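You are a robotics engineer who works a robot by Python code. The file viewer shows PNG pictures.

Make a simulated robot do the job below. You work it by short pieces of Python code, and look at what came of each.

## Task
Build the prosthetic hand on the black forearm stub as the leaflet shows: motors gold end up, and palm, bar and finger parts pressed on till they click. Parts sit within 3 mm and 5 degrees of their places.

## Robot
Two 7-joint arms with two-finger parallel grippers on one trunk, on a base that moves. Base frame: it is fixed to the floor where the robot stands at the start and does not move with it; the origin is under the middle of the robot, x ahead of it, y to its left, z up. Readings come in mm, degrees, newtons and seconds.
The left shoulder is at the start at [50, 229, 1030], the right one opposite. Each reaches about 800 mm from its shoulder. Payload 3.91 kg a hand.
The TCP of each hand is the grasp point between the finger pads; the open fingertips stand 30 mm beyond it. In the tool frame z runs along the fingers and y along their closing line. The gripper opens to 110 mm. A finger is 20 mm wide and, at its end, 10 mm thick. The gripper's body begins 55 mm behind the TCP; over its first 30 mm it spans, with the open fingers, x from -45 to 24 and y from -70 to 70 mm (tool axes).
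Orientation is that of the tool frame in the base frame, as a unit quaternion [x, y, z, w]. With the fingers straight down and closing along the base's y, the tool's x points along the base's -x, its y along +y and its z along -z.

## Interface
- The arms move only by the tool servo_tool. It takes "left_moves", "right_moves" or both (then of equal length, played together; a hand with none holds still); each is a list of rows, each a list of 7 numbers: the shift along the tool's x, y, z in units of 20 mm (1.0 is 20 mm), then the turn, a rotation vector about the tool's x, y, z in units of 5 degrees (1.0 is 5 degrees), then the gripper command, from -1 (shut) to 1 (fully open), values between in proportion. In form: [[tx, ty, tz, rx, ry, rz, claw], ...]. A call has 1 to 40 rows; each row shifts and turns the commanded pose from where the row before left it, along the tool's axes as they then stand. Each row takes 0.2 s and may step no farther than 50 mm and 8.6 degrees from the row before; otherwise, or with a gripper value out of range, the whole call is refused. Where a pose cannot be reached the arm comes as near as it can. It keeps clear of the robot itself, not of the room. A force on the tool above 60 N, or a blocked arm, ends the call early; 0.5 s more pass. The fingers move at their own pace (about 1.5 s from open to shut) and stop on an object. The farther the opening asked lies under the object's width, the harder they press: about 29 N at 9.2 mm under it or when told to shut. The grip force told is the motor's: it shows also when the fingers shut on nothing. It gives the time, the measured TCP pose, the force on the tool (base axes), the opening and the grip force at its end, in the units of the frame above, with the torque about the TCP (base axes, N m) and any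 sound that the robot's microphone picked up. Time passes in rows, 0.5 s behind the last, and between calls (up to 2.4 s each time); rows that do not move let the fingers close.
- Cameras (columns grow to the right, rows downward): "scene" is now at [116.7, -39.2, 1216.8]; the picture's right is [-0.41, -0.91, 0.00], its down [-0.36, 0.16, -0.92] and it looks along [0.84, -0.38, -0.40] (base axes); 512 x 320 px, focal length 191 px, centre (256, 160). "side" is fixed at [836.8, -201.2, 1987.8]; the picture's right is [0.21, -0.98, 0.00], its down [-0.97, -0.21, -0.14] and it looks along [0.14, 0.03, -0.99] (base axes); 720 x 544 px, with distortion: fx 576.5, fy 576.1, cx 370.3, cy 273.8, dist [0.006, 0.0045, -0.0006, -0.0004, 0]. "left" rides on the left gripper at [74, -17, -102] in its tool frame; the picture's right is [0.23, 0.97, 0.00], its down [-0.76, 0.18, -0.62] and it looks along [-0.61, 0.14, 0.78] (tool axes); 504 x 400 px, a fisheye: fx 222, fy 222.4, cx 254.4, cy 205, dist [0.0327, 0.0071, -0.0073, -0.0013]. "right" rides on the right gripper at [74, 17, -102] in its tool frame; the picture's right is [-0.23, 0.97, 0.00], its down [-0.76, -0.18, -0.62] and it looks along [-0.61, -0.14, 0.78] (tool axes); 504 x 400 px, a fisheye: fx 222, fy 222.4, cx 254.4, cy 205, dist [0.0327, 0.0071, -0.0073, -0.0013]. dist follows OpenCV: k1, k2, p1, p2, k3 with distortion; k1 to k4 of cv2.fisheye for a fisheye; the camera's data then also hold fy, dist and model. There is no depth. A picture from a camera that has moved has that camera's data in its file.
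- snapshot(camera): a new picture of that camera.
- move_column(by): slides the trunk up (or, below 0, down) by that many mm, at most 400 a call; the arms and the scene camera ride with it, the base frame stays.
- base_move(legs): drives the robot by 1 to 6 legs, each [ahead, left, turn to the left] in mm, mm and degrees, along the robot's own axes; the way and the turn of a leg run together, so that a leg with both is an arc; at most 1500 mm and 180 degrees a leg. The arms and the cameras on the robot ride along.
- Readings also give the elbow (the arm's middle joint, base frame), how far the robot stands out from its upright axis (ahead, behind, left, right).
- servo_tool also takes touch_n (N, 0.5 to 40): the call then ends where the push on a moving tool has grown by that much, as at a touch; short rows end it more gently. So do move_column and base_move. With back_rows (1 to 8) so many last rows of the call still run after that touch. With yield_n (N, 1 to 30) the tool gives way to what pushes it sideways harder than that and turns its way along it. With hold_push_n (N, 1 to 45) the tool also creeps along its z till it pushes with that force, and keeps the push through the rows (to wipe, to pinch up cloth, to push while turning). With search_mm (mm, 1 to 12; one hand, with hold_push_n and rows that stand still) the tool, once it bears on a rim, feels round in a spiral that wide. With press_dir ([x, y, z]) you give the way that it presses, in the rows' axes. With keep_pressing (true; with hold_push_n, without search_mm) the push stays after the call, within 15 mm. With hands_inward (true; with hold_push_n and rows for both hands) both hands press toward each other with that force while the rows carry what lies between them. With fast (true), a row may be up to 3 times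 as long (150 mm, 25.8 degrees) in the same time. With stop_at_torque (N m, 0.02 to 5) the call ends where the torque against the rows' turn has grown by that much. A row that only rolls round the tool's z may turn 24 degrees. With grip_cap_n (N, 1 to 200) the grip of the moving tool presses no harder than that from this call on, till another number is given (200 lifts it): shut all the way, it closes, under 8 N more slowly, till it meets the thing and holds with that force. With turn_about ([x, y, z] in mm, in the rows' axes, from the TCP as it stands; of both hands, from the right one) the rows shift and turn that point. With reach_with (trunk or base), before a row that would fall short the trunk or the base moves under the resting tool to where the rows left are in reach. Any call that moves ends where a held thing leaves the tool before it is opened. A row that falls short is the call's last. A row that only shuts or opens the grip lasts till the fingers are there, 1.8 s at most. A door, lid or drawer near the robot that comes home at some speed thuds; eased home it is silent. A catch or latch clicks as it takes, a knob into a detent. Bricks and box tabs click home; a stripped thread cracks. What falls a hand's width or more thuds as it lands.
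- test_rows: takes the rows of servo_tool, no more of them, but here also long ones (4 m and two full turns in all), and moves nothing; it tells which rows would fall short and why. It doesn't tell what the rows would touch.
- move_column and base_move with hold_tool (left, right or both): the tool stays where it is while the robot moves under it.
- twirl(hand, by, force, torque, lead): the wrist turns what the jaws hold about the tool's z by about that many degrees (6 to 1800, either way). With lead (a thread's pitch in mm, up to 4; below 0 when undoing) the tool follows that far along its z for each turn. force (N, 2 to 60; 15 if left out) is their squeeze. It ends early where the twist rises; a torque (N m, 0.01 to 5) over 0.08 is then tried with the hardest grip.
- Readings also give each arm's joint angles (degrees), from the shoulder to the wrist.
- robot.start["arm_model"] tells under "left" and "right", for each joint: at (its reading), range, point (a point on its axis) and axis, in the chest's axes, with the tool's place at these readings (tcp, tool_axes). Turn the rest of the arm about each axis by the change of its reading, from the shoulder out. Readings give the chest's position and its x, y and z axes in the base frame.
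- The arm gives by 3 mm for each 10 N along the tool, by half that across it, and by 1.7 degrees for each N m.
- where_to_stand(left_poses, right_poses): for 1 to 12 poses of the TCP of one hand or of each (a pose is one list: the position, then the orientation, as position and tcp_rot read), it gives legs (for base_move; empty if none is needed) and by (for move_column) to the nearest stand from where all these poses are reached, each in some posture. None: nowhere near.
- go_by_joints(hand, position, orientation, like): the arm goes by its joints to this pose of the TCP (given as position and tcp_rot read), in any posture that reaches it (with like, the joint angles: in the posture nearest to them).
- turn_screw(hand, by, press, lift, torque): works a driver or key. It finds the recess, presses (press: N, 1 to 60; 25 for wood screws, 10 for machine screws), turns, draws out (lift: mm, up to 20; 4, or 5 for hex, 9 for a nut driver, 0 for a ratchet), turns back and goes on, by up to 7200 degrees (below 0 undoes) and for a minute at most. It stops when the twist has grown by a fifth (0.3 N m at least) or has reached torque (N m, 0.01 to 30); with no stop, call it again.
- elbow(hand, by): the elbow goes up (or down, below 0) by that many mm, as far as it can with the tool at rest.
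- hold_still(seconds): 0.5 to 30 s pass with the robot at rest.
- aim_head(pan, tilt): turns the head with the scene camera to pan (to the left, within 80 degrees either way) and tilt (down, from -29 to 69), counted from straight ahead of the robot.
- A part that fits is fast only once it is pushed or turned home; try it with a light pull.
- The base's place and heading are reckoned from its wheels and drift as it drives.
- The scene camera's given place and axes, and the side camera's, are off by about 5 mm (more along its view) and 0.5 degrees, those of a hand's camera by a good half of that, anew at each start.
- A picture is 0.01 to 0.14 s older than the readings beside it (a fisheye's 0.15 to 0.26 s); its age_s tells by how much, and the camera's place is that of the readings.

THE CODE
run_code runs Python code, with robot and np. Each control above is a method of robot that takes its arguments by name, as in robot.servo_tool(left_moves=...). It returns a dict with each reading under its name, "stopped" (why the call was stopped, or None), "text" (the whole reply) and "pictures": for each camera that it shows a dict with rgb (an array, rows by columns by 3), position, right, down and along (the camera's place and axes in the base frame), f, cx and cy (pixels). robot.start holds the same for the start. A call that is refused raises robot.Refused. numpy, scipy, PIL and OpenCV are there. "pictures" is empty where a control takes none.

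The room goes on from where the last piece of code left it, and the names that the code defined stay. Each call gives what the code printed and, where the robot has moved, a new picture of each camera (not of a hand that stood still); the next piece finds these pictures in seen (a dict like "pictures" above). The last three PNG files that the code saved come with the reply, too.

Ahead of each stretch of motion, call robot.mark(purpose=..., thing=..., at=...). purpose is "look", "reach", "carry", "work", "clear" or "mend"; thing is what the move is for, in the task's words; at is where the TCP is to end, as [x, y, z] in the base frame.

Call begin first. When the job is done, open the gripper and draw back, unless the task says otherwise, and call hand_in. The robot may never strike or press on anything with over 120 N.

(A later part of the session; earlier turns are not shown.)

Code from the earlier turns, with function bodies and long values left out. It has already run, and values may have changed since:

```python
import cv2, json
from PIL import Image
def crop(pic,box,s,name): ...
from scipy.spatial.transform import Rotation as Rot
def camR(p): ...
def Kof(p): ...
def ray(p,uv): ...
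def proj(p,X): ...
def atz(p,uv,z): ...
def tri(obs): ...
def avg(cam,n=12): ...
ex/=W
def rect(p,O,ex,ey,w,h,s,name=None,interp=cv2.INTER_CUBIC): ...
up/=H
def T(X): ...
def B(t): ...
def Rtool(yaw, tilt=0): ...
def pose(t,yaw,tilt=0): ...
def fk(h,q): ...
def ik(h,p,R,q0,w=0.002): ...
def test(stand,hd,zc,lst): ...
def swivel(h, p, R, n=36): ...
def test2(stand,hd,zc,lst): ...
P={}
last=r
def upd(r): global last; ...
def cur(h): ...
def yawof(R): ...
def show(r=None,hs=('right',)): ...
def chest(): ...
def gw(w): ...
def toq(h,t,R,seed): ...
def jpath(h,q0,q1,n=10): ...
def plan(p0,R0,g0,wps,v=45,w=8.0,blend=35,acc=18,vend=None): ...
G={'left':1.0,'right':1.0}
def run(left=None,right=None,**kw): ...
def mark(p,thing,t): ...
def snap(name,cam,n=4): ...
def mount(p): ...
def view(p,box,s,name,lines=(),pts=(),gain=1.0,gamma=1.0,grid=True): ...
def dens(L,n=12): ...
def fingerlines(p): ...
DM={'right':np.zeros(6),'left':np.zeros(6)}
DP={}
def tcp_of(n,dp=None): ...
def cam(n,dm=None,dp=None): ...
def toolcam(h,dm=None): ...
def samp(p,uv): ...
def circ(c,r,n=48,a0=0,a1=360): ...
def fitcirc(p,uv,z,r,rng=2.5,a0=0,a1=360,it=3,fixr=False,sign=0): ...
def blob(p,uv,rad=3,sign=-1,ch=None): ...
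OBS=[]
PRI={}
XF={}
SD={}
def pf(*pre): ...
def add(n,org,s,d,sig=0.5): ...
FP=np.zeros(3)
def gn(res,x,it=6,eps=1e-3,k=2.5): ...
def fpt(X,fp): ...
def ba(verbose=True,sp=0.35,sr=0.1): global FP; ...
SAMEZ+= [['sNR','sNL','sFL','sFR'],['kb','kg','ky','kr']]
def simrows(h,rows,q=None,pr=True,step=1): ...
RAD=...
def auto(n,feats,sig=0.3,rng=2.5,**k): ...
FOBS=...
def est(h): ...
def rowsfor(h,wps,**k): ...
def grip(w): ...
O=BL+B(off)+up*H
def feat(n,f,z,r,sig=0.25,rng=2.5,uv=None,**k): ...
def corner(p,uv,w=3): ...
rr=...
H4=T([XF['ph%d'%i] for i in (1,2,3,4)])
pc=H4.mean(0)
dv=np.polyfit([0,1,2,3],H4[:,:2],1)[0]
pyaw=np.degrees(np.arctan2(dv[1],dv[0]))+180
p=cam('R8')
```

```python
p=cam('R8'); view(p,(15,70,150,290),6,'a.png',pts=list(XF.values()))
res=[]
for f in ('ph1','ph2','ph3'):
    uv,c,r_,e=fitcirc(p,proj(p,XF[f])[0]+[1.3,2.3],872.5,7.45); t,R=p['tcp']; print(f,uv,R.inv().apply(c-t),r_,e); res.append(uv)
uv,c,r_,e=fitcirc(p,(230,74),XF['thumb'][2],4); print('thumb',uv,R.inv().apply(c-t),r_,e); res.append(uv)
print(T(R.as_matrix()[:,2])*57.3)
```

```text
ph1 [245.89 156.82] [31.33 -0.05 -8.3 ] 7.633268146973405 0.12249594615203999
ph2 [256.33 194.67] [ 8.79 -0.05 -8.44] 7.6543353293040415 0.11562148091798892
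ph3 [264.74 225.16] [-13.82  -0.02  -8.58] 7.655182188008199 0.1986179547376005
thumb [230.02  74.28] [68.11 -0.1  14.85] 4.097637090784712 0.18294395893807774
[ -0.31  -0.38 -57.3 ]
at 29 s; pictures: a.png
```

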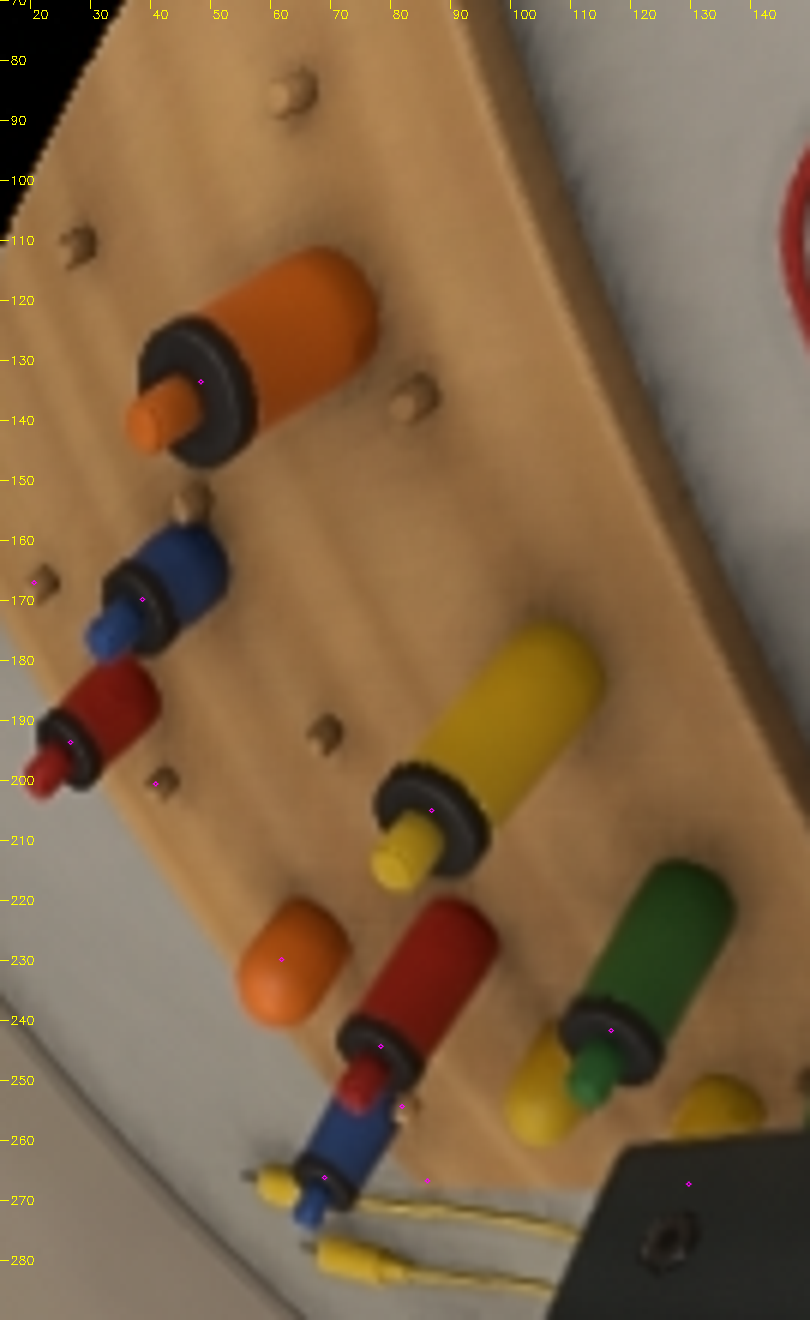

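```python
add('R8',(15,70),6,dict(o1=(197,391),b2=(140,608),r2=(69,749),y1=(432,820),g1=(612,1041),r1=(380,1055),b1=(326,1183),q1=(34,589),q2=(155,790),bFL=(428,1190)),0.4)
add('R8',(0,0),1,dict(ph1=res[0],ph2=res[1],ph3=res[2],thumb=res[3]),0.3)
ba(sp=0.7,sr=0.12,verbose=['R7','R8']); pf('ph','thumb','bN')
t,R=tcp_of('R8'); print('tcp',T(t),T(R.as_matrix()[:,2])*57.3,yawof(R))
for f in ('ph1','ph2','ph3','ph4','thumb'): print(f,R.inv().apply(XF[f]-t))
palm_uv=res; palm_t,palm_R=t,R
sc=T(np.mean([XF[f] for f in('sFL','sFR','sNL','sNR')],0)); pcn=T(np.mean([XF[f] for f in('pFL','pFR','pNL','pNR')],0)); print(sc,pcn,T(XF['sFR']-XF['sNR']),T(XF['pFR']-XF['pNR']))
```

```text
mount R [ 1.54 -3.96 -0.86  0.17 -0.22 -0.26] +- [0.53 0.31 0.79 0.09 0.13 0.09] 
mount L [ 0.13  2.48 -0.05  0.14 -0.05  0.27] +- [0.59 0.45 0.85 0.12 0.15 0.11] FP [-0.49  1.09  0.16]
R7 18 rms 0.13 dp [ 0.12  0.42  1.09 -0.03 -0.02 -0.02] []
R8 14 rms 0.11 dp [-0.09 -0.73 -0.88 -0.01  0.03  0.01] []
bNL [901.41 414.22 810.17] +- [0.94 0.85 0.99]
bNR [900.94  51.38 810.18] +- [1.18 1.21 0.98]
ph1 [792.71 258.17 873.65] +- [0.46 0.43 1.05]
ph2 [791.45 280.16 873.66] +- [0.48 0.45 1.04]
ph3 [790.13 302.14 873.67] +- [0.5  0.49 1.04]
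ph4 [788.82 324.01 873.66] +- [0.57 0.57 1.04]
thumb [794.74 222.08 850.4 ] +- [0.63 0.47 4.01]
tcp [791.03 290.35 863.12] [ -0.33  -0.41 -57.3 ] 273.26640051853707
ph1 [ 32.29   0.22 -10.31]
ph2 [ 10.27   0.22 -10.46]
ph3 [-11.74   0.29 -10.62]
ph4 [-33.66   0.35 -10.76]
thumb [68.28  0.1  13.19]
[855.35 612.9  808.03] [855.12 613.42 805.91] [99.91  0.23 -0.02] [127.54   0.64   0.01]
at 29 s; pictures: none, as the robot has not moved
```

```python
mark('carry','palm',[855.5,612.5,924])
RP=Rtool(270.2,0.4)
rr=rowsfor('right',[([792,292,905],None,None),([832,490,965],RP,None),([855.5,612.5,965],RP,None),([855.5,612.5,947],None,None)],blend=30)
run(right=rr)
snap('R9','right'); snap('L5','left')
p=cam('R9'); view(p,(170,40,340,240),6,'a.png',pts=list(XF.values()))
view(cam('L5'),(100,135,200,235),9,'b.png',gamma=0.7)
```

```text
right T [852.61 615.06 947.6 ] yaw 270.28 z [ 0.36 -0.31] F [ 0.04 -0.22 -1.1 ] M [0.   0.01 0.01] w 29.8 g 29.0 q [ 80.  15. -92.  86.  81. -86.   8.] elb [ 881.  315. 1170.]
t 31.6 stopped None ["right joints allow a turn about the tool's z of: [180.0, -180.0]"]
at 32 s; pictures: scene, right, side, a.png, b.png
```

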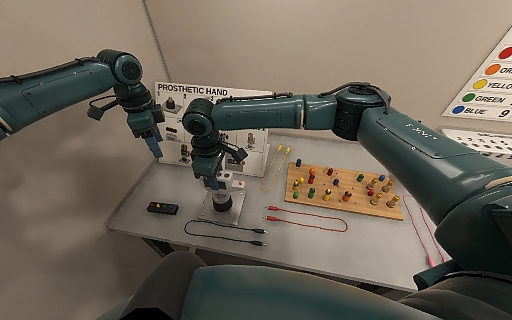

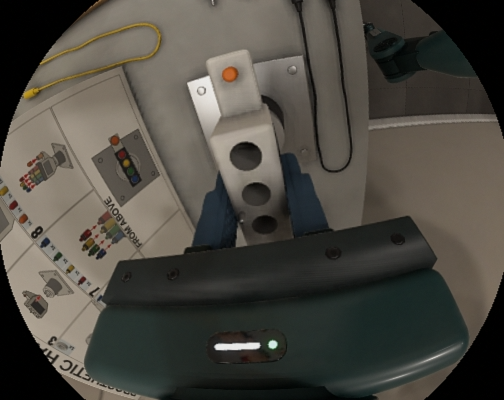

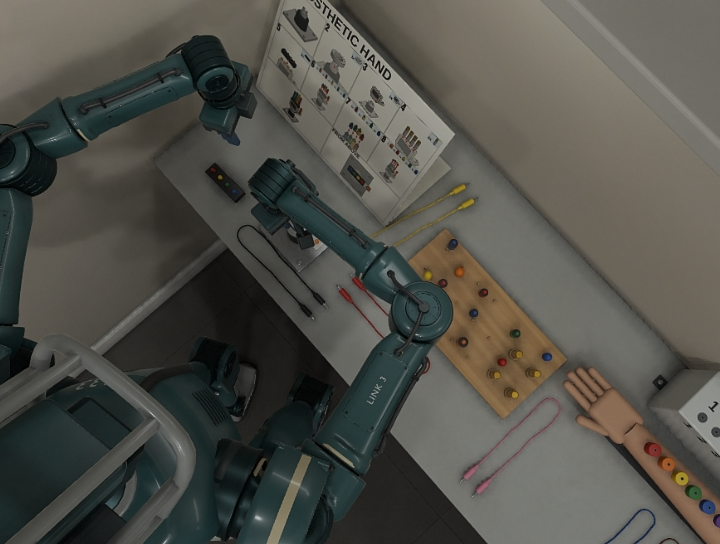

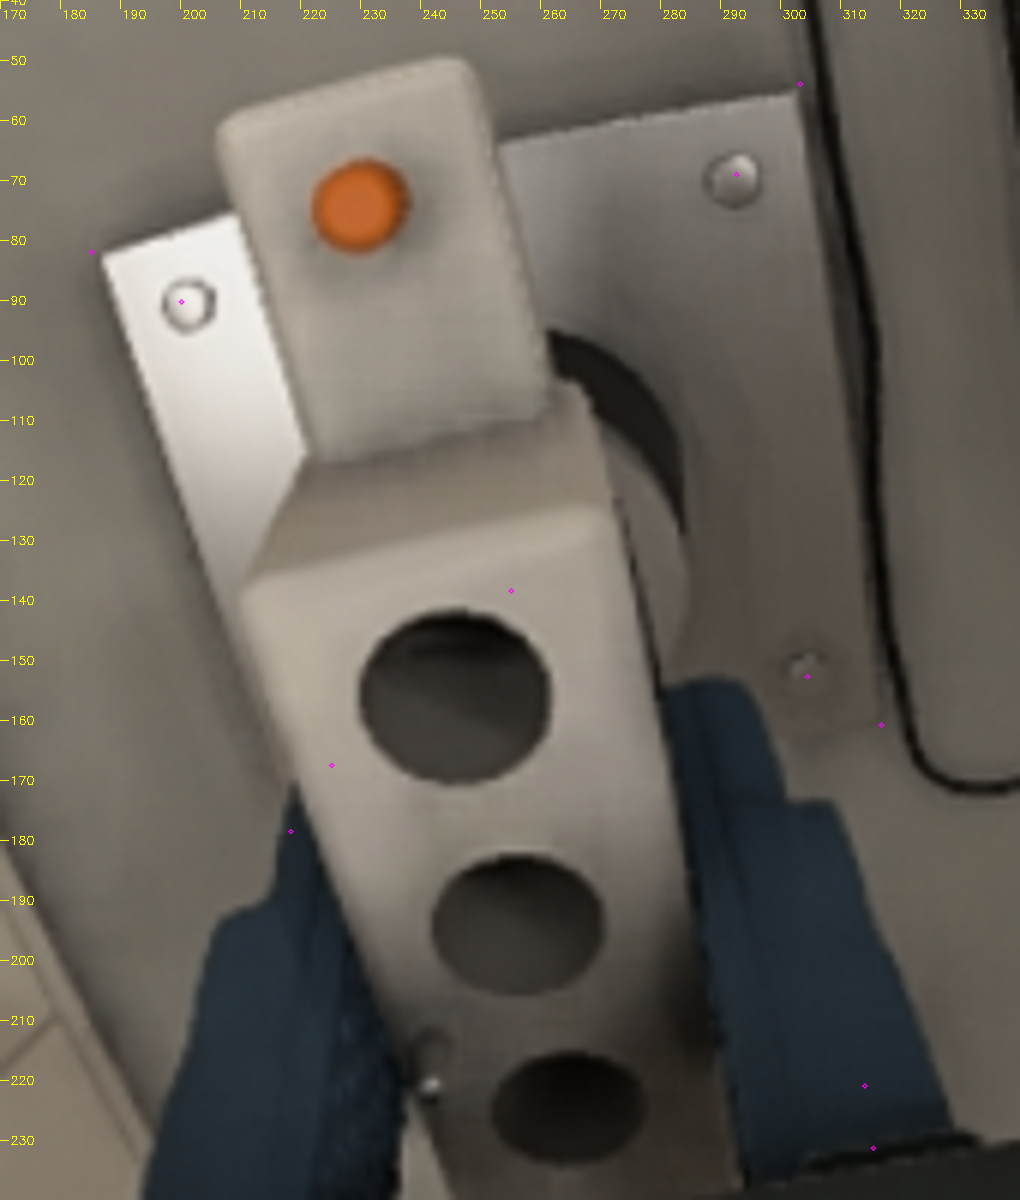

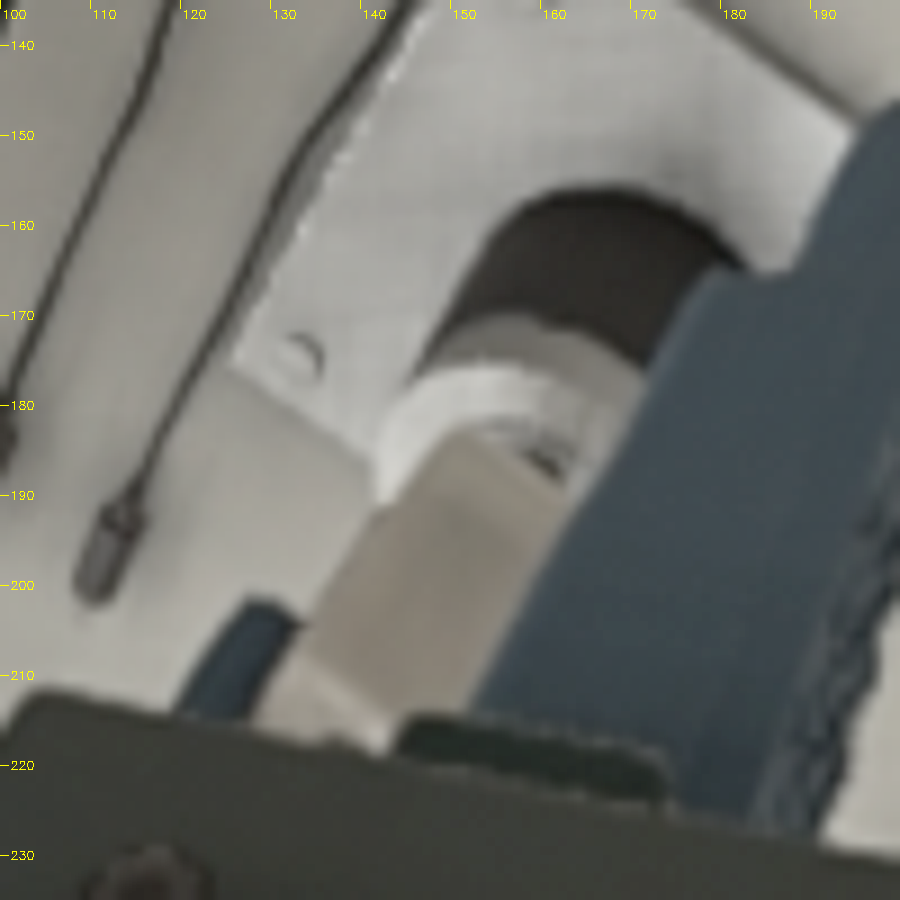

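```python
add('R9',(170,40),6,dict(pFR=(101,256),pNR=(797,92),sFR=(189,306),sNR=(733,181),sNL=(805,672)),0.25)
ba(sp=0.8,sr=0.15,verbose=['R5','R6','R9']); pf('s','pF','pN','neck')
t,R=tcp_of('R9'); print('tcp',T(t),T(R.as_matrix()[:,2])*57.3,yawof(R))
sc=T(np.mean([XF[f] for f in('sFL','sFR','sNL','sNR')],0)); pcn=T(np.mean([XF[f] for f in('pFL','pFR','pNL','pNR')],0)); print(sc,pcn)
for n in ('R5','R6'): print(n,T(tcp_of(n)[0]))
p=cam('R9')
for uv0 in palm_uv[:3]: print(fitcirc(p,uv0,T(t)[2]+10.5,7.45)[0]-uv0)
print('palm bottom',T(t+R.apply([-1.2,0.25,62.7])))
# pins in R6
p=cam('R6')
for z in (872,874,876): print(z,T(atz(p,(200+567/9,100+918/9),z)),T(atz(p,(200+517/9,100+728/9),z)))
print(tri([(cam('R6'),(200+567/9,100+918/9)),(cam('L2'),(130+316/12,145+572/12))]),T(tri([(cam('R6'),(200+567/9,100+918/9)),(cam('L2'),(130+316/12,145+572/12))])[0]))
print(T(tri([(cam('R6'),(200+517/9,100+728/9)),(cam('L2'),(130+258/12,145+659/12))])[0]))
```

```text
mount R [ 1.42 -3.98 -0.82  0.17 -0.2  -0.27] +- [0.56 0.34 0.81 0.1  0.14 0.09] 
mount L [-0.04  2.39  0.11  0.1  -0.02  0.27] +- [0.62 0.49 0.87 0.14 0.16 0.12] FP [-0.5   1.03  0.12]
R5 4 rms 0.09 dp [ 0.33  0.36 -0.16  0.03 -0.03  0.02] []
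R6 5 rms 0.16 dp [ 0.6  -1.02 -1.53 -0.01 -0.04  0.  ] []
R9 5 rms 0.14 dp [-0.4  -0.66  2.11 -0.09  0.05 -0.01] []
neck [855.47 612.82 860.6 ] +- [1.12 0.96 2.41]
pFL [919.39 677.38 805.85] +- [0.86 1.01 1.58]
pFR [918.56 550.08 805.87] +- [0.68 0.57 1.57]
pNL [790.9  677.75 805.87] +- [0.93 0.87 1.57]
pNR [791.7  549.47 805.86] +- [0.62 0.54 1.58]
sFL [905.37 662.72 807.41] +- [1.14 1.02 1.3 ]
sFR [905.13 563.78 807.41] +- [0.6  0.51 1.3 ]
sNL [805.69 662.1  807.37] +- [0.62 0.68 1.29]
sNR [805.53 563.51 807.45] +- [0.56 0.49 1.3 ]
tcp [852.78 614.86 950.54] [  0.36  -0.36 -57.3 ] 270.30241105893595
[855.43 613.03 807.41] [855.14 613.67 805.86]
R5 [856.51 611.02 924.06]
R6 [855.63 614.2  880.17]
[0.02 0.08]
[0.02 0.06]
[0.09 0.06]
palm bottom [852.91 615.67 887.83]
872 [[855.47 623.82 872.  ]] [[855.46 607.55 872.  ]]
874 [[855.2  622.27 874.  ]] [[855.19 606.3  874.  ]]
876 [[854.93 620.72 876.  ]] [[854.92 605.04 876.  ]]
(array([1056.3 ,   -0.93,  876.3 ]), [0.05, 0.05]) [854.85 620.48 876.3 ]
[854.86 604.11 877.48]
at 32 s; pictures: none, as the robot has not moved
```

```python
s=robot.snapshot(camera='right'); print(s.keys(), s['text']); q=s['pictures']['right']; print(T(q['position']),T(P['R9']['position']),q['age_s'],P['R9']['age_s'])
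for uv in [(170+101/6,40+256/6),(170+797/6,40+92/6)]: print(corner(P['R9'],uv),corner(q,uv),corner(seen['right'],uv))
print(T(seen['right']['position']),seen['right']['age_s'])
```

```text
dict_keys(['stopped', 'text', 'taken', 'pictures']) taken
[ 834.07  542.11 1051.6 ] [ 834.07  542.11 1051.6 ] 0.216 0.216
[187.02  83.02] [187.01  83.03] [187.01  83.04]
[303.61  56.11] [303.59  56.13] [303.61  56.12]
[ 834.07  542.11 1051.6 ] 0.216
at 32 s; pictures: none, as the robot has not moved
```

```python
r=upd(robot.hold_still(seconds=0.5)); show()
snap('R10','right'); snap('L6','left')
for uv in [(170+101/6,40+256/6),(170+797/6,40+92/6)]: print(corner(P['R9'],uv),corner(P['R10'],uv))
print(T(tcp_of('R10')[0]))
```

```text
right T [852.87 614.88 947.7 ] yaw 270.28 z [ 0.36 -0.31] F [-0.45 -0.57 -0.8 ] M [-0.   -0.03  0.02] w 29.8 g 28.7 q [ 80.  16. -92.  86.  81. -86.   8.] elb [ 881.  315. 1170.]
t 32.1 stopped None []
[187.02  83.02] [186.89  83.35]
[303.61  56.11] [305.41  55.84]
[852.94 615.42 948.53]
at 32 s; pictures: scene, side
```

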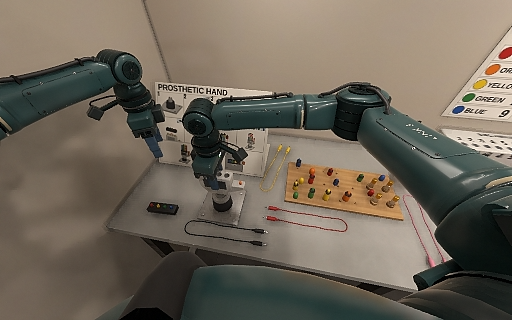

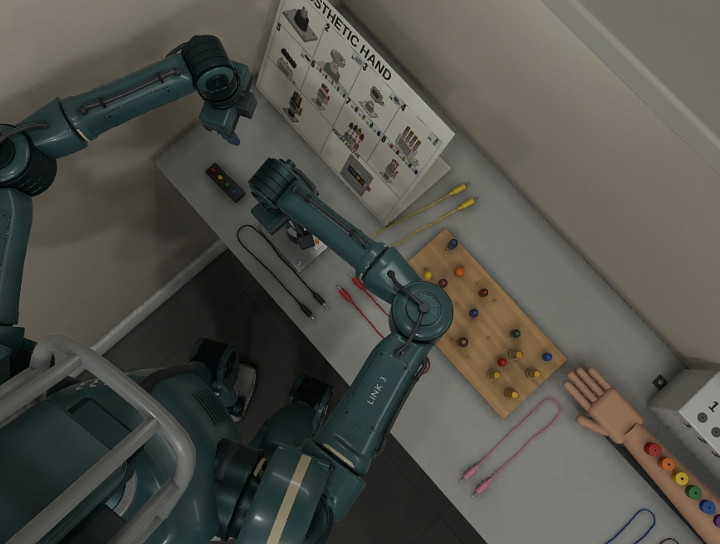

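```python
SPR={n:(np.array([0,0,2.,0,0,0]),np.array([1,1,1.5,.15,.15,.15])) for n in ('R5','R7','R9')}
SPR['R3']=(np.zeros(6),np.array([.7,.7,1,.12,.12,.12]))
import inspect
def ba(verbose=True,sp=0.6,sr=0.12):
    global FP
    names=sorted({o[0] for o in OBS}); feats=sorted({o[1] for o in OBS})
    for f in feats:
        if f not in XF:
            ob=[(cam(o[0]),o[2]) for o in OBS if o[1]==f]
            XF[f]=tri(ob)[0] if f not in PRI else atz(ob[0][0],ob[0][1],PRI[f][0])[0]
    x0=np.r_[DM['right'],DM['left'],FP,np.ravel([DP.get(n,np.zeros(6)) for n in names]),np.ravel([XF[f] for f in feats])]
    by={n:[o for o in OBS if o[0]==n] for n in names}; fi={f:i for i,f in enumerate(feats)}
    pre={n:([fi[o[1]] for o in by[n]],np.array([o[2] for o in by[n]]),np.array([o[3] for o in by[n]])[:,None]) for n in names}
    dflt=(np.zeros(6),np.array([sp]*3+[sr]*3)); MU=np.array([SPR.get(n,dflt)[0] for n in names]); SG=np.array([SPR.get(n,dflt)[1] for n in names])
    cache={}; c2={}
    def cc(n,dm,dp):
        k=(n,dm.tobytes(),dp.tobytes())
        if k not in cache: cache[k]=cam(n,dm,dp) if n in P else toolcam(n,dm)
        return cache[k]
    def un(x): return {'right':x[:6],'left':x[6:12]},x[12:15],x[15:15+6*len(names)].reshape(-1,6),x[15+6*len(names):].reshape(-1,3)
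    pi=[fi[f] for f in PRI if f in fi]; pz=np.array([PRI[f] for f in PRI if f in fi]); grs=[[fi[f] for f in g if f in fi] for g in SAMEZ]
    def res(x,det=False):
        dm,fp,dp,X=un(x); out=[]; D=[]
        for i,n in enumerate(names):
            Xn=X[pre[n][0]]; d_=dm[P[n]['cam']]; k=(n,d_.tobytes(),dp[i].tobytes(),Xn.tobytes())
            if k not in c2: c2[k]=proj(cc(n,d_,dp[i]),Xn)-pre[n][1]
            e=c2[k]; out.append((e/pre[n][2]).ravel()); D.append(e)
        Fe=[]
        for h in dm:
            fo=[o for o in FOBS if o[0]==h]
            if fo: e=proj(cc(h,dm[h],fp*0),fpt([o[1] for o in fo],fp))-np.array([o[2] for o in fo]); out.append((e/np.array([o[3] for o in fo])[:,None]).ravel()); Fe.append(e)
            out.append(dm[h]/[2.5,2.5,2.5,.35,.35,.35])
        out.append(fp/[0.7,1.5,0.7]); out.append(((dp-MU)/SG).ravel())
        out.append((X[pi,2]-pz[:,0])/pz[:,1])
        for ii in grs:
            if len(ii)>1: out.append((X[ii,2]-X[ii,2].mean())/0.15)
        return (D,Fe) if det else np.concatenate(out)
    x,sd=gn(res,x0,it=4)
    dm,FP,dp,X=un(x); DM.update(dm); DP.update(dict(zip(names,dp))); XF.update(dict(zip(feats,X)))
    D,Fe=res(x,True); SD.update(dict(zip(feats,un(sd)[3])))
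    print('mount R',DM['right'],'L',DM['left'],'FP',FP)
    for n,e in zip(names,D):
        if verbose is True or (verbose and n in verbose): print(n,len(e),'rms %.2f'%np.sqrt((e**2).mean()),'dp',T(DP[n][:3]),T(DP[n][3:]),[(o[1],x.round(1).tolist()) for o,x in zip(by[n],e) if np.hypot(*x)>2.5*o[3]])
def track(n0,n1,feats,guess=True,win=9):
    g0,g1=[cv2.cvtColor(P[n]['rgb'],cv2.COLOR_RGB2GRAY) for n in (n0,n1)]
    for o in [o for o in OBS if o[0]==n0 and o[1] in feats]:
        u0=np.array([[o[2]-0.5]],np.float32); u1=(u0+(proj(cam(n1),XF[o[1]])-proj(cam(n0),XF[o[1]]))).astype(np.float32) if guess else u0.copy()
        u1,st,er=cv2.calcOpticalFlowPyrLK(g0,g1,u0,u1,winSize=(win,win),maxLevel=0,flags=cv2.OPTFLOW_USE_INITIAL_FLOW)
        print(o[1],o[2],u1[0,0]+.5,st.ravel(),er.ravel()); add(n1,(0,0),1,{o[1]:u1[0,0].astype(float)+.5},o[3])
track('R9','R10',['pFR','pNR','sFR','sNR','sNL'],guess=False,win=11)
ba(); pf('s','pF','pN','neck','ph')
t,R=tcp_of('R10'); print('tcp',T(t),T(R.as_matrix()[:,2])*57.3,yawof(R))
sc=T(np.mean([XF[f] for f in('sFL','sFR','sNL','sNR')],0)); pcn=T(np.mean([XF[f] for f in('pFL','pFR','pNL','pNR')],0)); print(sc,pcn,T(tcp_of('R6')[0]))
t8,R8=tcp_of('R8'); pin=np.mean([XF['ph%d'%i] for i in (1,2,3,4)],0); pb=R8.inv().apply(pin-[0,0,73]-t8); print('palm bottom in tool',pb,'now',T(t+R.apply(pb)))
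for uv,uv2 in (((200+567/9,100+918/9),(130+316/12,145+572/12)),((200+517/9,100+728/9),(130+258/12,145+659/12))): print(T(tri([(cam('R6'),uv),(cam('L2'),uv2)])[0]))
```

```text
pFR [186.83  82.67] [186.55  83.06] [1] [2.76]
pNR [302.83  55.33] [304.66  55.36] [1] [4.18]
sFR [201.5  91. ] [201.42  91.49] [1] [8.54]
sNR [292.17  70.17] [293.67  70.69] [1] [4.17]
sNL [304.17 152.  ] [305.44 154.12] [1] [3.24]
mount R [ 1.64 -4.1  -1.15  0.11 -0.17 -0.27] L [ 0.4   2.43 -0.37  0.14 -0.06  0.27] FP [-0.47  1.23  0.28]
L1 30 rms 0.23 dp [-0.3   0.3   1.04] [-0.05  0.02  0.07] []
L2 8 rms 0.16 dp [ 0.01 -0.51 -0.01] [-0.06 -0.01 -0.02] []
R1 34 rms 0.23 dp [-0.07  0.26  0.72] [ 0.   -0.06 -0.02] []
R10 5 rms 0.10 dp [ 0.34 -0.64 -0.09] [-0.09 -0.06  0.05] []
R2 17 rms 0.14 dp [-0.65  0.7  -1.22] [ 0.18  0.01 -0.06] []
R3 10 rms 0.10 dp [ 0.02  0.39 -0.67] [-0.07 -0.04  0.04] []
R5 4 rms 0.07 dp [-0.16  0.71  1.41] [0.04 0.01 0.01] []
R6 5 rms 0.14 dp [ 0.78 -0.21 -0.36] [-0.01 -0.03 -0.01] []
R7 18 rms 0.12 dp [-0.33  0.6   2.12] [-0.    0.05 -0.  ] []
R8 14 rms 0.10 dp [ 0.07 -0.38 -0.29] [-0.02  0.02  0.01] []
R9 5 rms 0.08 dp [-0.07 -0.76  4.61] [-0.03  0.02 -0.05] []
neck [855.14 612.77 862.01] +- [1.08 0.93 2.38]
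pFL [919.2  677.41 806.11] +- [0.79 0.95 1.48]
pFR [918.68 550.06 806.13] +- [0.6  0.51 1.48]
pNL [790.53 677.78 806.13] +- [0.87 0.82 1.48]
pNR [790.86 549.45 806.11] +- [0.55 0.48 1.48]
ph1 [792.49 258.33 874.31] +- [0.45 0.42 1.03]
ph2 [791.22 280.37 874.31] +- [0.47 0.44 1.03]
ph3 [789.88 302.41 874.31] +- [0.49 0.48 1.02]
ph4 [788.57 324.33 874.31] +- [0.56 0.56 1.03]
sFL [905.02 662.59 808.63] +- [1.09 0.99 1.18]
sFR [904.88 563.75 808.62] +- [0.51 0.44 1.18]
sNL [805.22 662.87 808.6 ] +- [0.52 0.59 1.17]
sNR [805.05 563.55 808.65] +- [0.48 0.42 1.18]
tcp [853.27 614.78 948.45] [  0.4   -0.34 -57.3 ] 270.34790248549325
[855.04 613.19 808.62] [854.82 613.67 806.12] [855.33 614.46 881.34]
palm bottom in tool [-1.18 -0.22 62.4 ] now [853.92 615.59 886.05]
[854.56 620.88 877.19]
[854.58 604.46 878.34]
at 32 s; pictures: none, as the robot has not moved
```

```python
CMD={'right':tcp_of('R10'),'left':tcp_of('L2')}
LOG=[]
def prop(h,rows):
    p,R=CMD[h]
    for row in rows: p=p+R.apply(np.array(row[:3])*20); R=R*Rot.from_rotvec(np.radians(np.array(row[3:6])*5))
    CMD[h]=(p,R)
def fuse(h,meas,k=0.35,kr=0.3):
    p,R=CMD[h]; dp=meas[0]-p; dr=(meas[1]*R.inv()).as_rotvec(); print('  meas-cmd',T(dp),T(np.degrees(dr)))
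    CMD[h]=(p+k*dp,Rot.from_rotvec(kr*dr)*R)
def still(g,n=2): return [[0,0,0,0,0,0,g]]*n
def go(h,wps,start=None,settle=2,extra=None,kw={},**k):
    p,R=start or CMD[h]; rows=plan(p,R,G[h],wps,**k)
    if extra: rows=rows+extra
    rows=rows+still(rows[-1][6],settle)
    return do(h,rows,**kw)
def do(h,rows,**kw):
    r=run(**{h:rows},**kw); prop(h,rows)
    if r['stopped'] or kw.get('hold_push_n'):
        p,R=CMD[h]; m=cur(h)[0]; z=R.apply([0,0,1.]); CMD[h]=(p+z*((m-p)@z+0.3*(-np.array(r[h+'_contact_force'])@z)),R)
    return r
def show(r=None,hs=('right',)):
    r=r or last
    for h in hs:
        R=Rot.from_quat(r[h+'_tcp_rot']); 
        print(h,'T',T(r[h+'_position']),'yaw %.2f'%yawof(R),'z',T(R.as_matrix()[:,2])[:2]*57.3,'F',T(r[h+'_contact_force']),'M',T(r[h+'_ft_torque']),'w',r[h+'_width'],'g',r[h+'_gripper_force'],'elb',T(r[h+'_elbow']).round())
    ex=[l for l in r['text'].split('\n') if not any(l.startswith(k) for k in ('left_','right_','trunk','robot x','stands','chest','head','time','left joints allow','right joints allow'))]
    print('  t',r['time'],ex)
mark('carry','palm',[854.7,612.4,924.5])
go('right',[([854.7,612.4,944],RP,None),([854.7,612.4,921],None,None)],start=tcp_of('R10'),settle=0,v=3.5,acc=3,blend=2,kw=dict(touch_n=7))
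```

```text
right T [854.84 610.63 942.2 ] yaw 270.28 z [-0.16 -0.31] F [ 0.32  1.1  -0.3 ] M [0.05 0.01 0.03] w 29.8 g 29.1 elb [ 877.  316. 1162.]
  t 33.8 ["stopped in row 6 (right hand): the force on the tool changed by as much as was asked; the commanded pose now lies on the row's line, as far along as the tool got"]
at 34 s; pictures: scene, right, side
```

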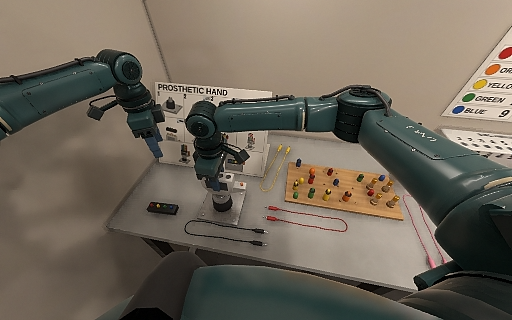

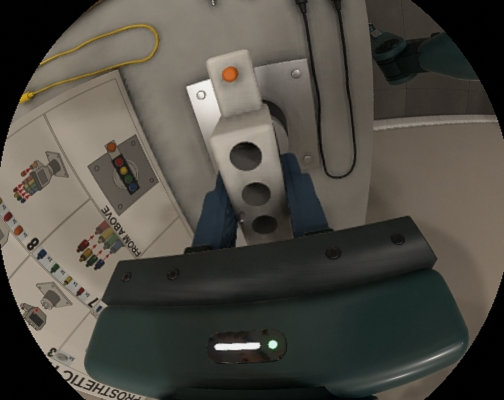

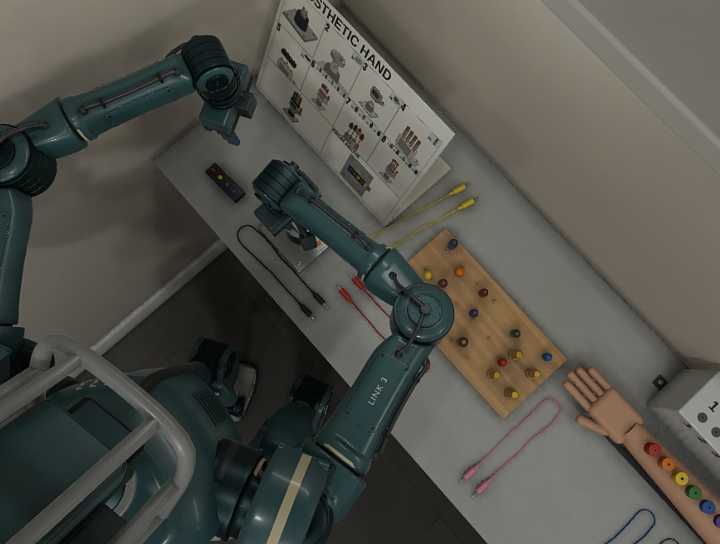

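```python
snap('R11','right'); snap('L7','left')
track('R10','R11',['pFR','pNR','sFR','sNR','sNL'],win=11)
ba(verbose=['R10','R11'])
t,R=tcp_of('R11'); print('tcp',T(t),T(R.as_matrix()[:,2])*57.3,yawof(R),'palm bottom',T(t+R.apply(pb)))
print(T(tcp_of('R10')[0]),T(np.mean([XF[f] for f in('sFL','sFR','sNL','sNR')],0)))
p=cam('R11')
for uv0 in palm_uv[:3]: print(fitcirc(p,uv0,T(t)[2]+10.5,7.45)[0]-uv0)
view(cam('L7'),(110,145,190,225),12,'b.png',gamma=0.7)
```

```text
pFR [186.55  83.06] [185.81  86.56] [1] [5.47]
pNR [304.66  55.36] [306.98  58.3 ] [1] [3.92]
sFR [201.42  91.49] [201.22  95.24] [1] [9.67]
sNR [293.67  70.69] [295.83  74.04] [1] [4.64]
sNL [305.44 154.12] [307.48 158.77] [1] [5.53]
mount R [ 1.62 -4.1  -1.15  0.1  -0.16 -0.27] L [ 0.42  2.44 -0.38  0.14 -0.07  0.28] FP [-0.47  1.23  0.28]
R10 5 rms 0.09 dp [ 0.37 -0.63  0.16] [-0.08 -0.06  0.06] []
R11 5 rms 0.10 dp [-0.11 -0.1  -0.56] [-0.02 -0.   -0.01] []
tcp [855.19 611.66 941.72] [ -0.12  -0.32 -57.3 ] 270.3613047837853 palm bottom [855.27 612.49 879.31]
[853.3 614.8 948.7] [855.04 613.23 808.85]
[-0.01  0.08]
[-0.05  0.06]
[0.08 0.05]
at 34 s; pictures: b.png
```

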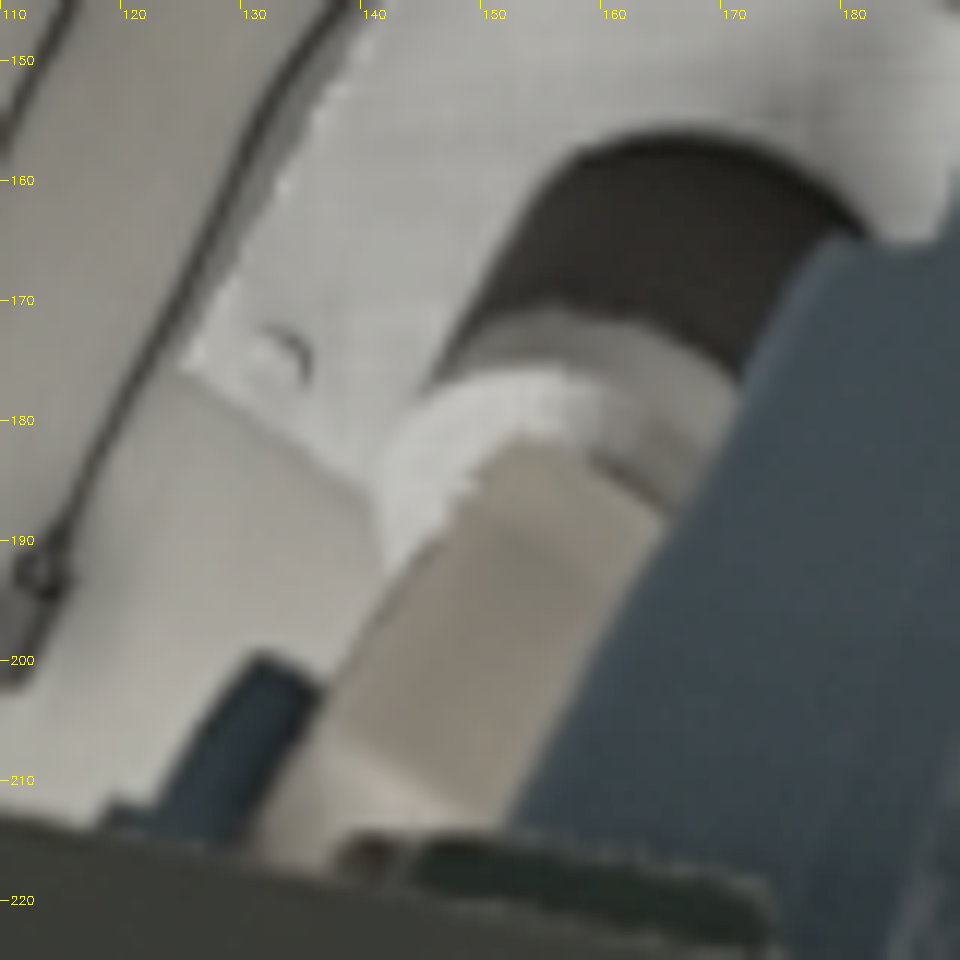

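```python
mark('work','palm',[855,612.4,924.5])
r=do('right',still(G['right'],5),hold_push_n=25,search_mm=3)
snap('R12','right'); snap('L8','left')
view(cam('L8'),(110,145,190,225),12,'b.png',gamma=0.7)
```

```text
right T [855.03 612.25 928.6 ] yaw 270.38 z [-0.05 -0.36] F [-3.09 -0.51  0.6 ] M [ 0.06 -0.06  0.  ] w 29.8 g 29.1 elb [ 876.  316. 1154.]
  t 36.7 ['the right tool went since the first touch: [0.3, 0.6, -0.8]', 'heard: snap', 'stopped in row 5 (right hand): it sank and bears again, or is held from two sides; the commanded pose is now the measured one']
at 37 s; pictures: scene, right, side, b.png
```

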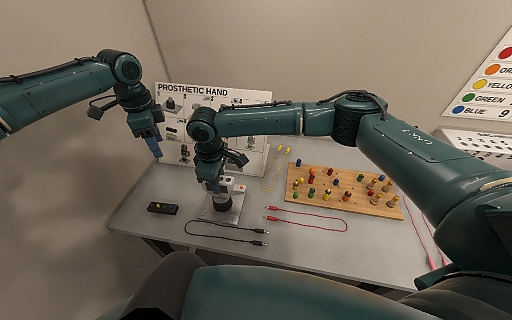

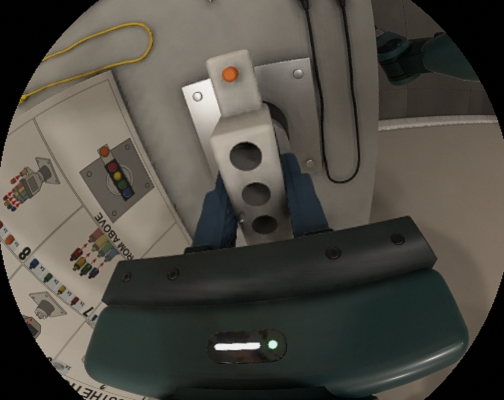

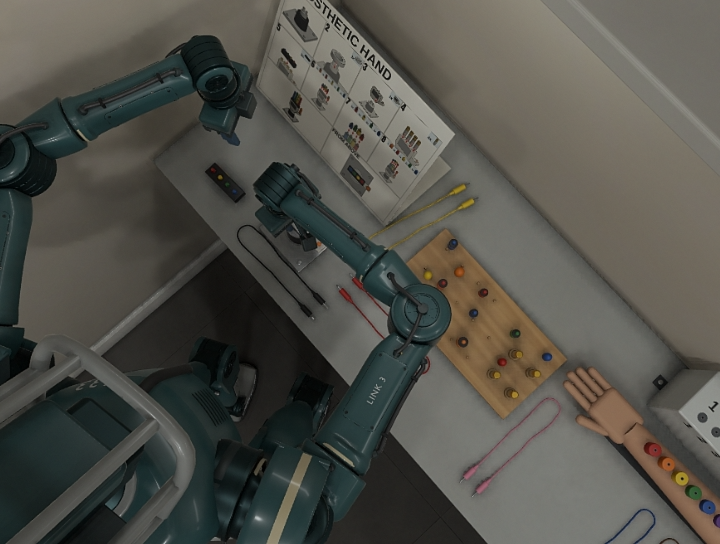

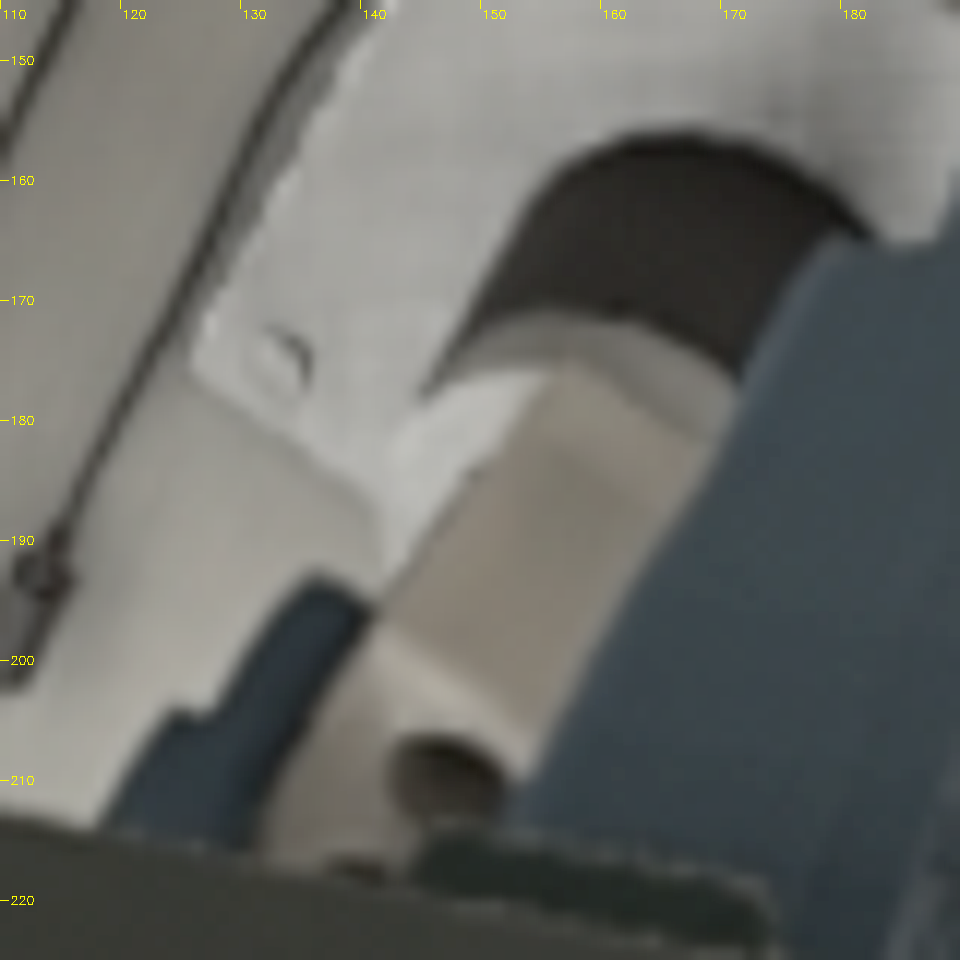

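```python
track('R11','R12',['pFR','pNR','sFR','sNR','sNL'],win=11)
ba(verbose=['R11','R12'])
t,R=tcp_of('R12'); print('tcp',T(t),T(R.as_matrix()[:,2])*57.3,yawof(R),'palm bottom',T(t+R.apply(pb)))
p=cam('R12')
for uv0 in palm_uv[:3]: print(fitcirc(p,uv0,T(t)[2]+10.5,7.45)[0]-uv0)
CMD['right']=(t,R)
def pull(h,d=2.0):
    g=G[h]; r=do(h,[[0,0,-d/20,0,0,0,g]]+still(g,3)); return r
r=pull('right',2.2)
```

```text
pFR [185.81  86.56] [181.58  87.58] [1] [7.86]
pNR [306.98  58.3 ] [309.71  57.38] [1] [4.38]
sFR [201.22  95.24] [197.81  96.69] [1] [15.07]
sNR [295.83  74.04] [297.64  73.95] [1] [4.56]
sNL [307.48 158.77] [309.61 162.85] [1] [4.31]
mount R [ 1.61 -4.1  -1.16  0.11 -0.16 -0.27] L [ 0.43  2.44 -0.4   0.15 -0.06  0.27] FP [-0.47  1.23  0.28]
R11 5 rms 0.08 dp [-0.17 -0.12 -0.43] [-0.03  0.    0.  ] []
R12 5 rms 0.11 dp [ 0.25  0.08 -0.48] [ 0.02 -0.02 -0.07] []
tcp [854.85 612.94 928.56] [ -0.07  -0.35 -57.3 ] 270.3308930728213 palm bottom [854.98 613.74 866.15]
[-0.05  0.15]
[-0.04  0.15]
[0.06 0.1 ]
right T [855.11 612.31 928.6 ] yaw 270.38 z [-0.05 -0.36] F [-2.05 -2.11 -3.3 ] M [ 0.13 -0.03 -0.03] w 29.8 g 28.8 elb [ 876.  316. 1154.]
  t 37.5 []
at 38 s; pictures: scene, side
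```

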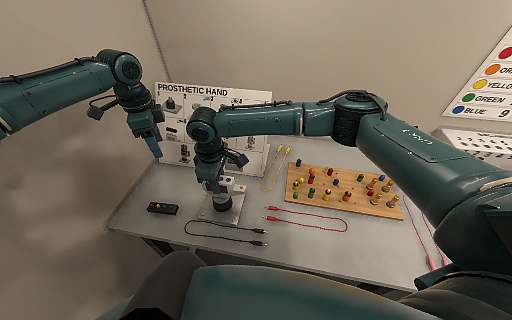

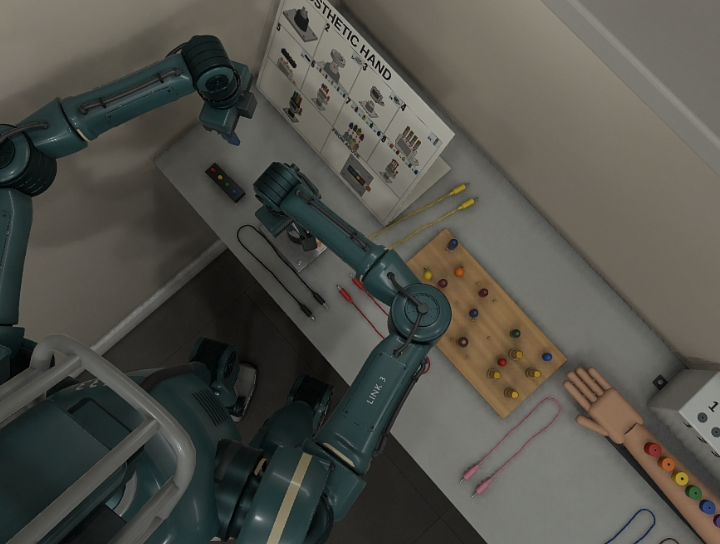

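```python
t,R=tcp_of('R12'); t8,R8=tcp_of('R8')
for a_,b_ in (('H1','ph1'),('H2','ph2'),('H3','ph3'),('H4','ph4'),('TP','thumb'),('PIN','pin')):
    XF[a_]=t+R.apply(R8.inv().apply(XF[b_]-t8)); print(a_,T(XF[a_]))
RAD.update(H1=7.45,H2=7.45,H3=7.45,H4=7.45,TP=4)
auto('R12',['H1','H2','H3','TP'],0.25,1.5)
for f in ('H1','H2','H3','H4','TP'): PRI[f]=(XF[f][2],0.7 if f!='TP' else 3)
SAMEZ.append(['H1','H2','H3','H4'])
im=rect(cam('L2'),O+ex*0+(-up)*110,ex,-up,125,115,8); im2=rect(cam('L2'),O+ex*70+(-up)*205,ex,-up,85,115,8)
Image.fromarray(np.clip(np.hstack([im,im2])*1.5,0,255).astype(np.uint8)).save('a.png')
im=rect(cam('R10'),O+ex*90+(-up)*20,ex,-up,330,200,4.5); Image.fromarray(np.clip(im*1.5,0,255).astype(np.uint8)).save('b.png')
```

```text
H1 [854.88 580.61 939.12]
H2 [854.74 602.69 939.14]
H3 [854.54 624.77 939.16]
H4 [854.35 646.72 939.17]
TP [855.16 544.39 915.66]
PIN [865.39 614.28 943.4 ]
R12 H1 [245.84 156.97] d [-0.   0.1] r 7.49 e 0.08 [854.9  580.68 939.12]
R12 H2 [256.27 194.82] d [-0.   0.2] r 7.50 e 0.11 [854.78 602.78 939.14]
R12 H3 [264.85 225.26] d [0.1 0.2] r 7.49 e 0.12 [854.52 624.9  939.16]
R12 TP [230.14  74.36] d [0.1 0.1] r 4.09 e 0.22 [855.11 544.47 915.66]
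at 38 s; pictures: a.png, b.png
```

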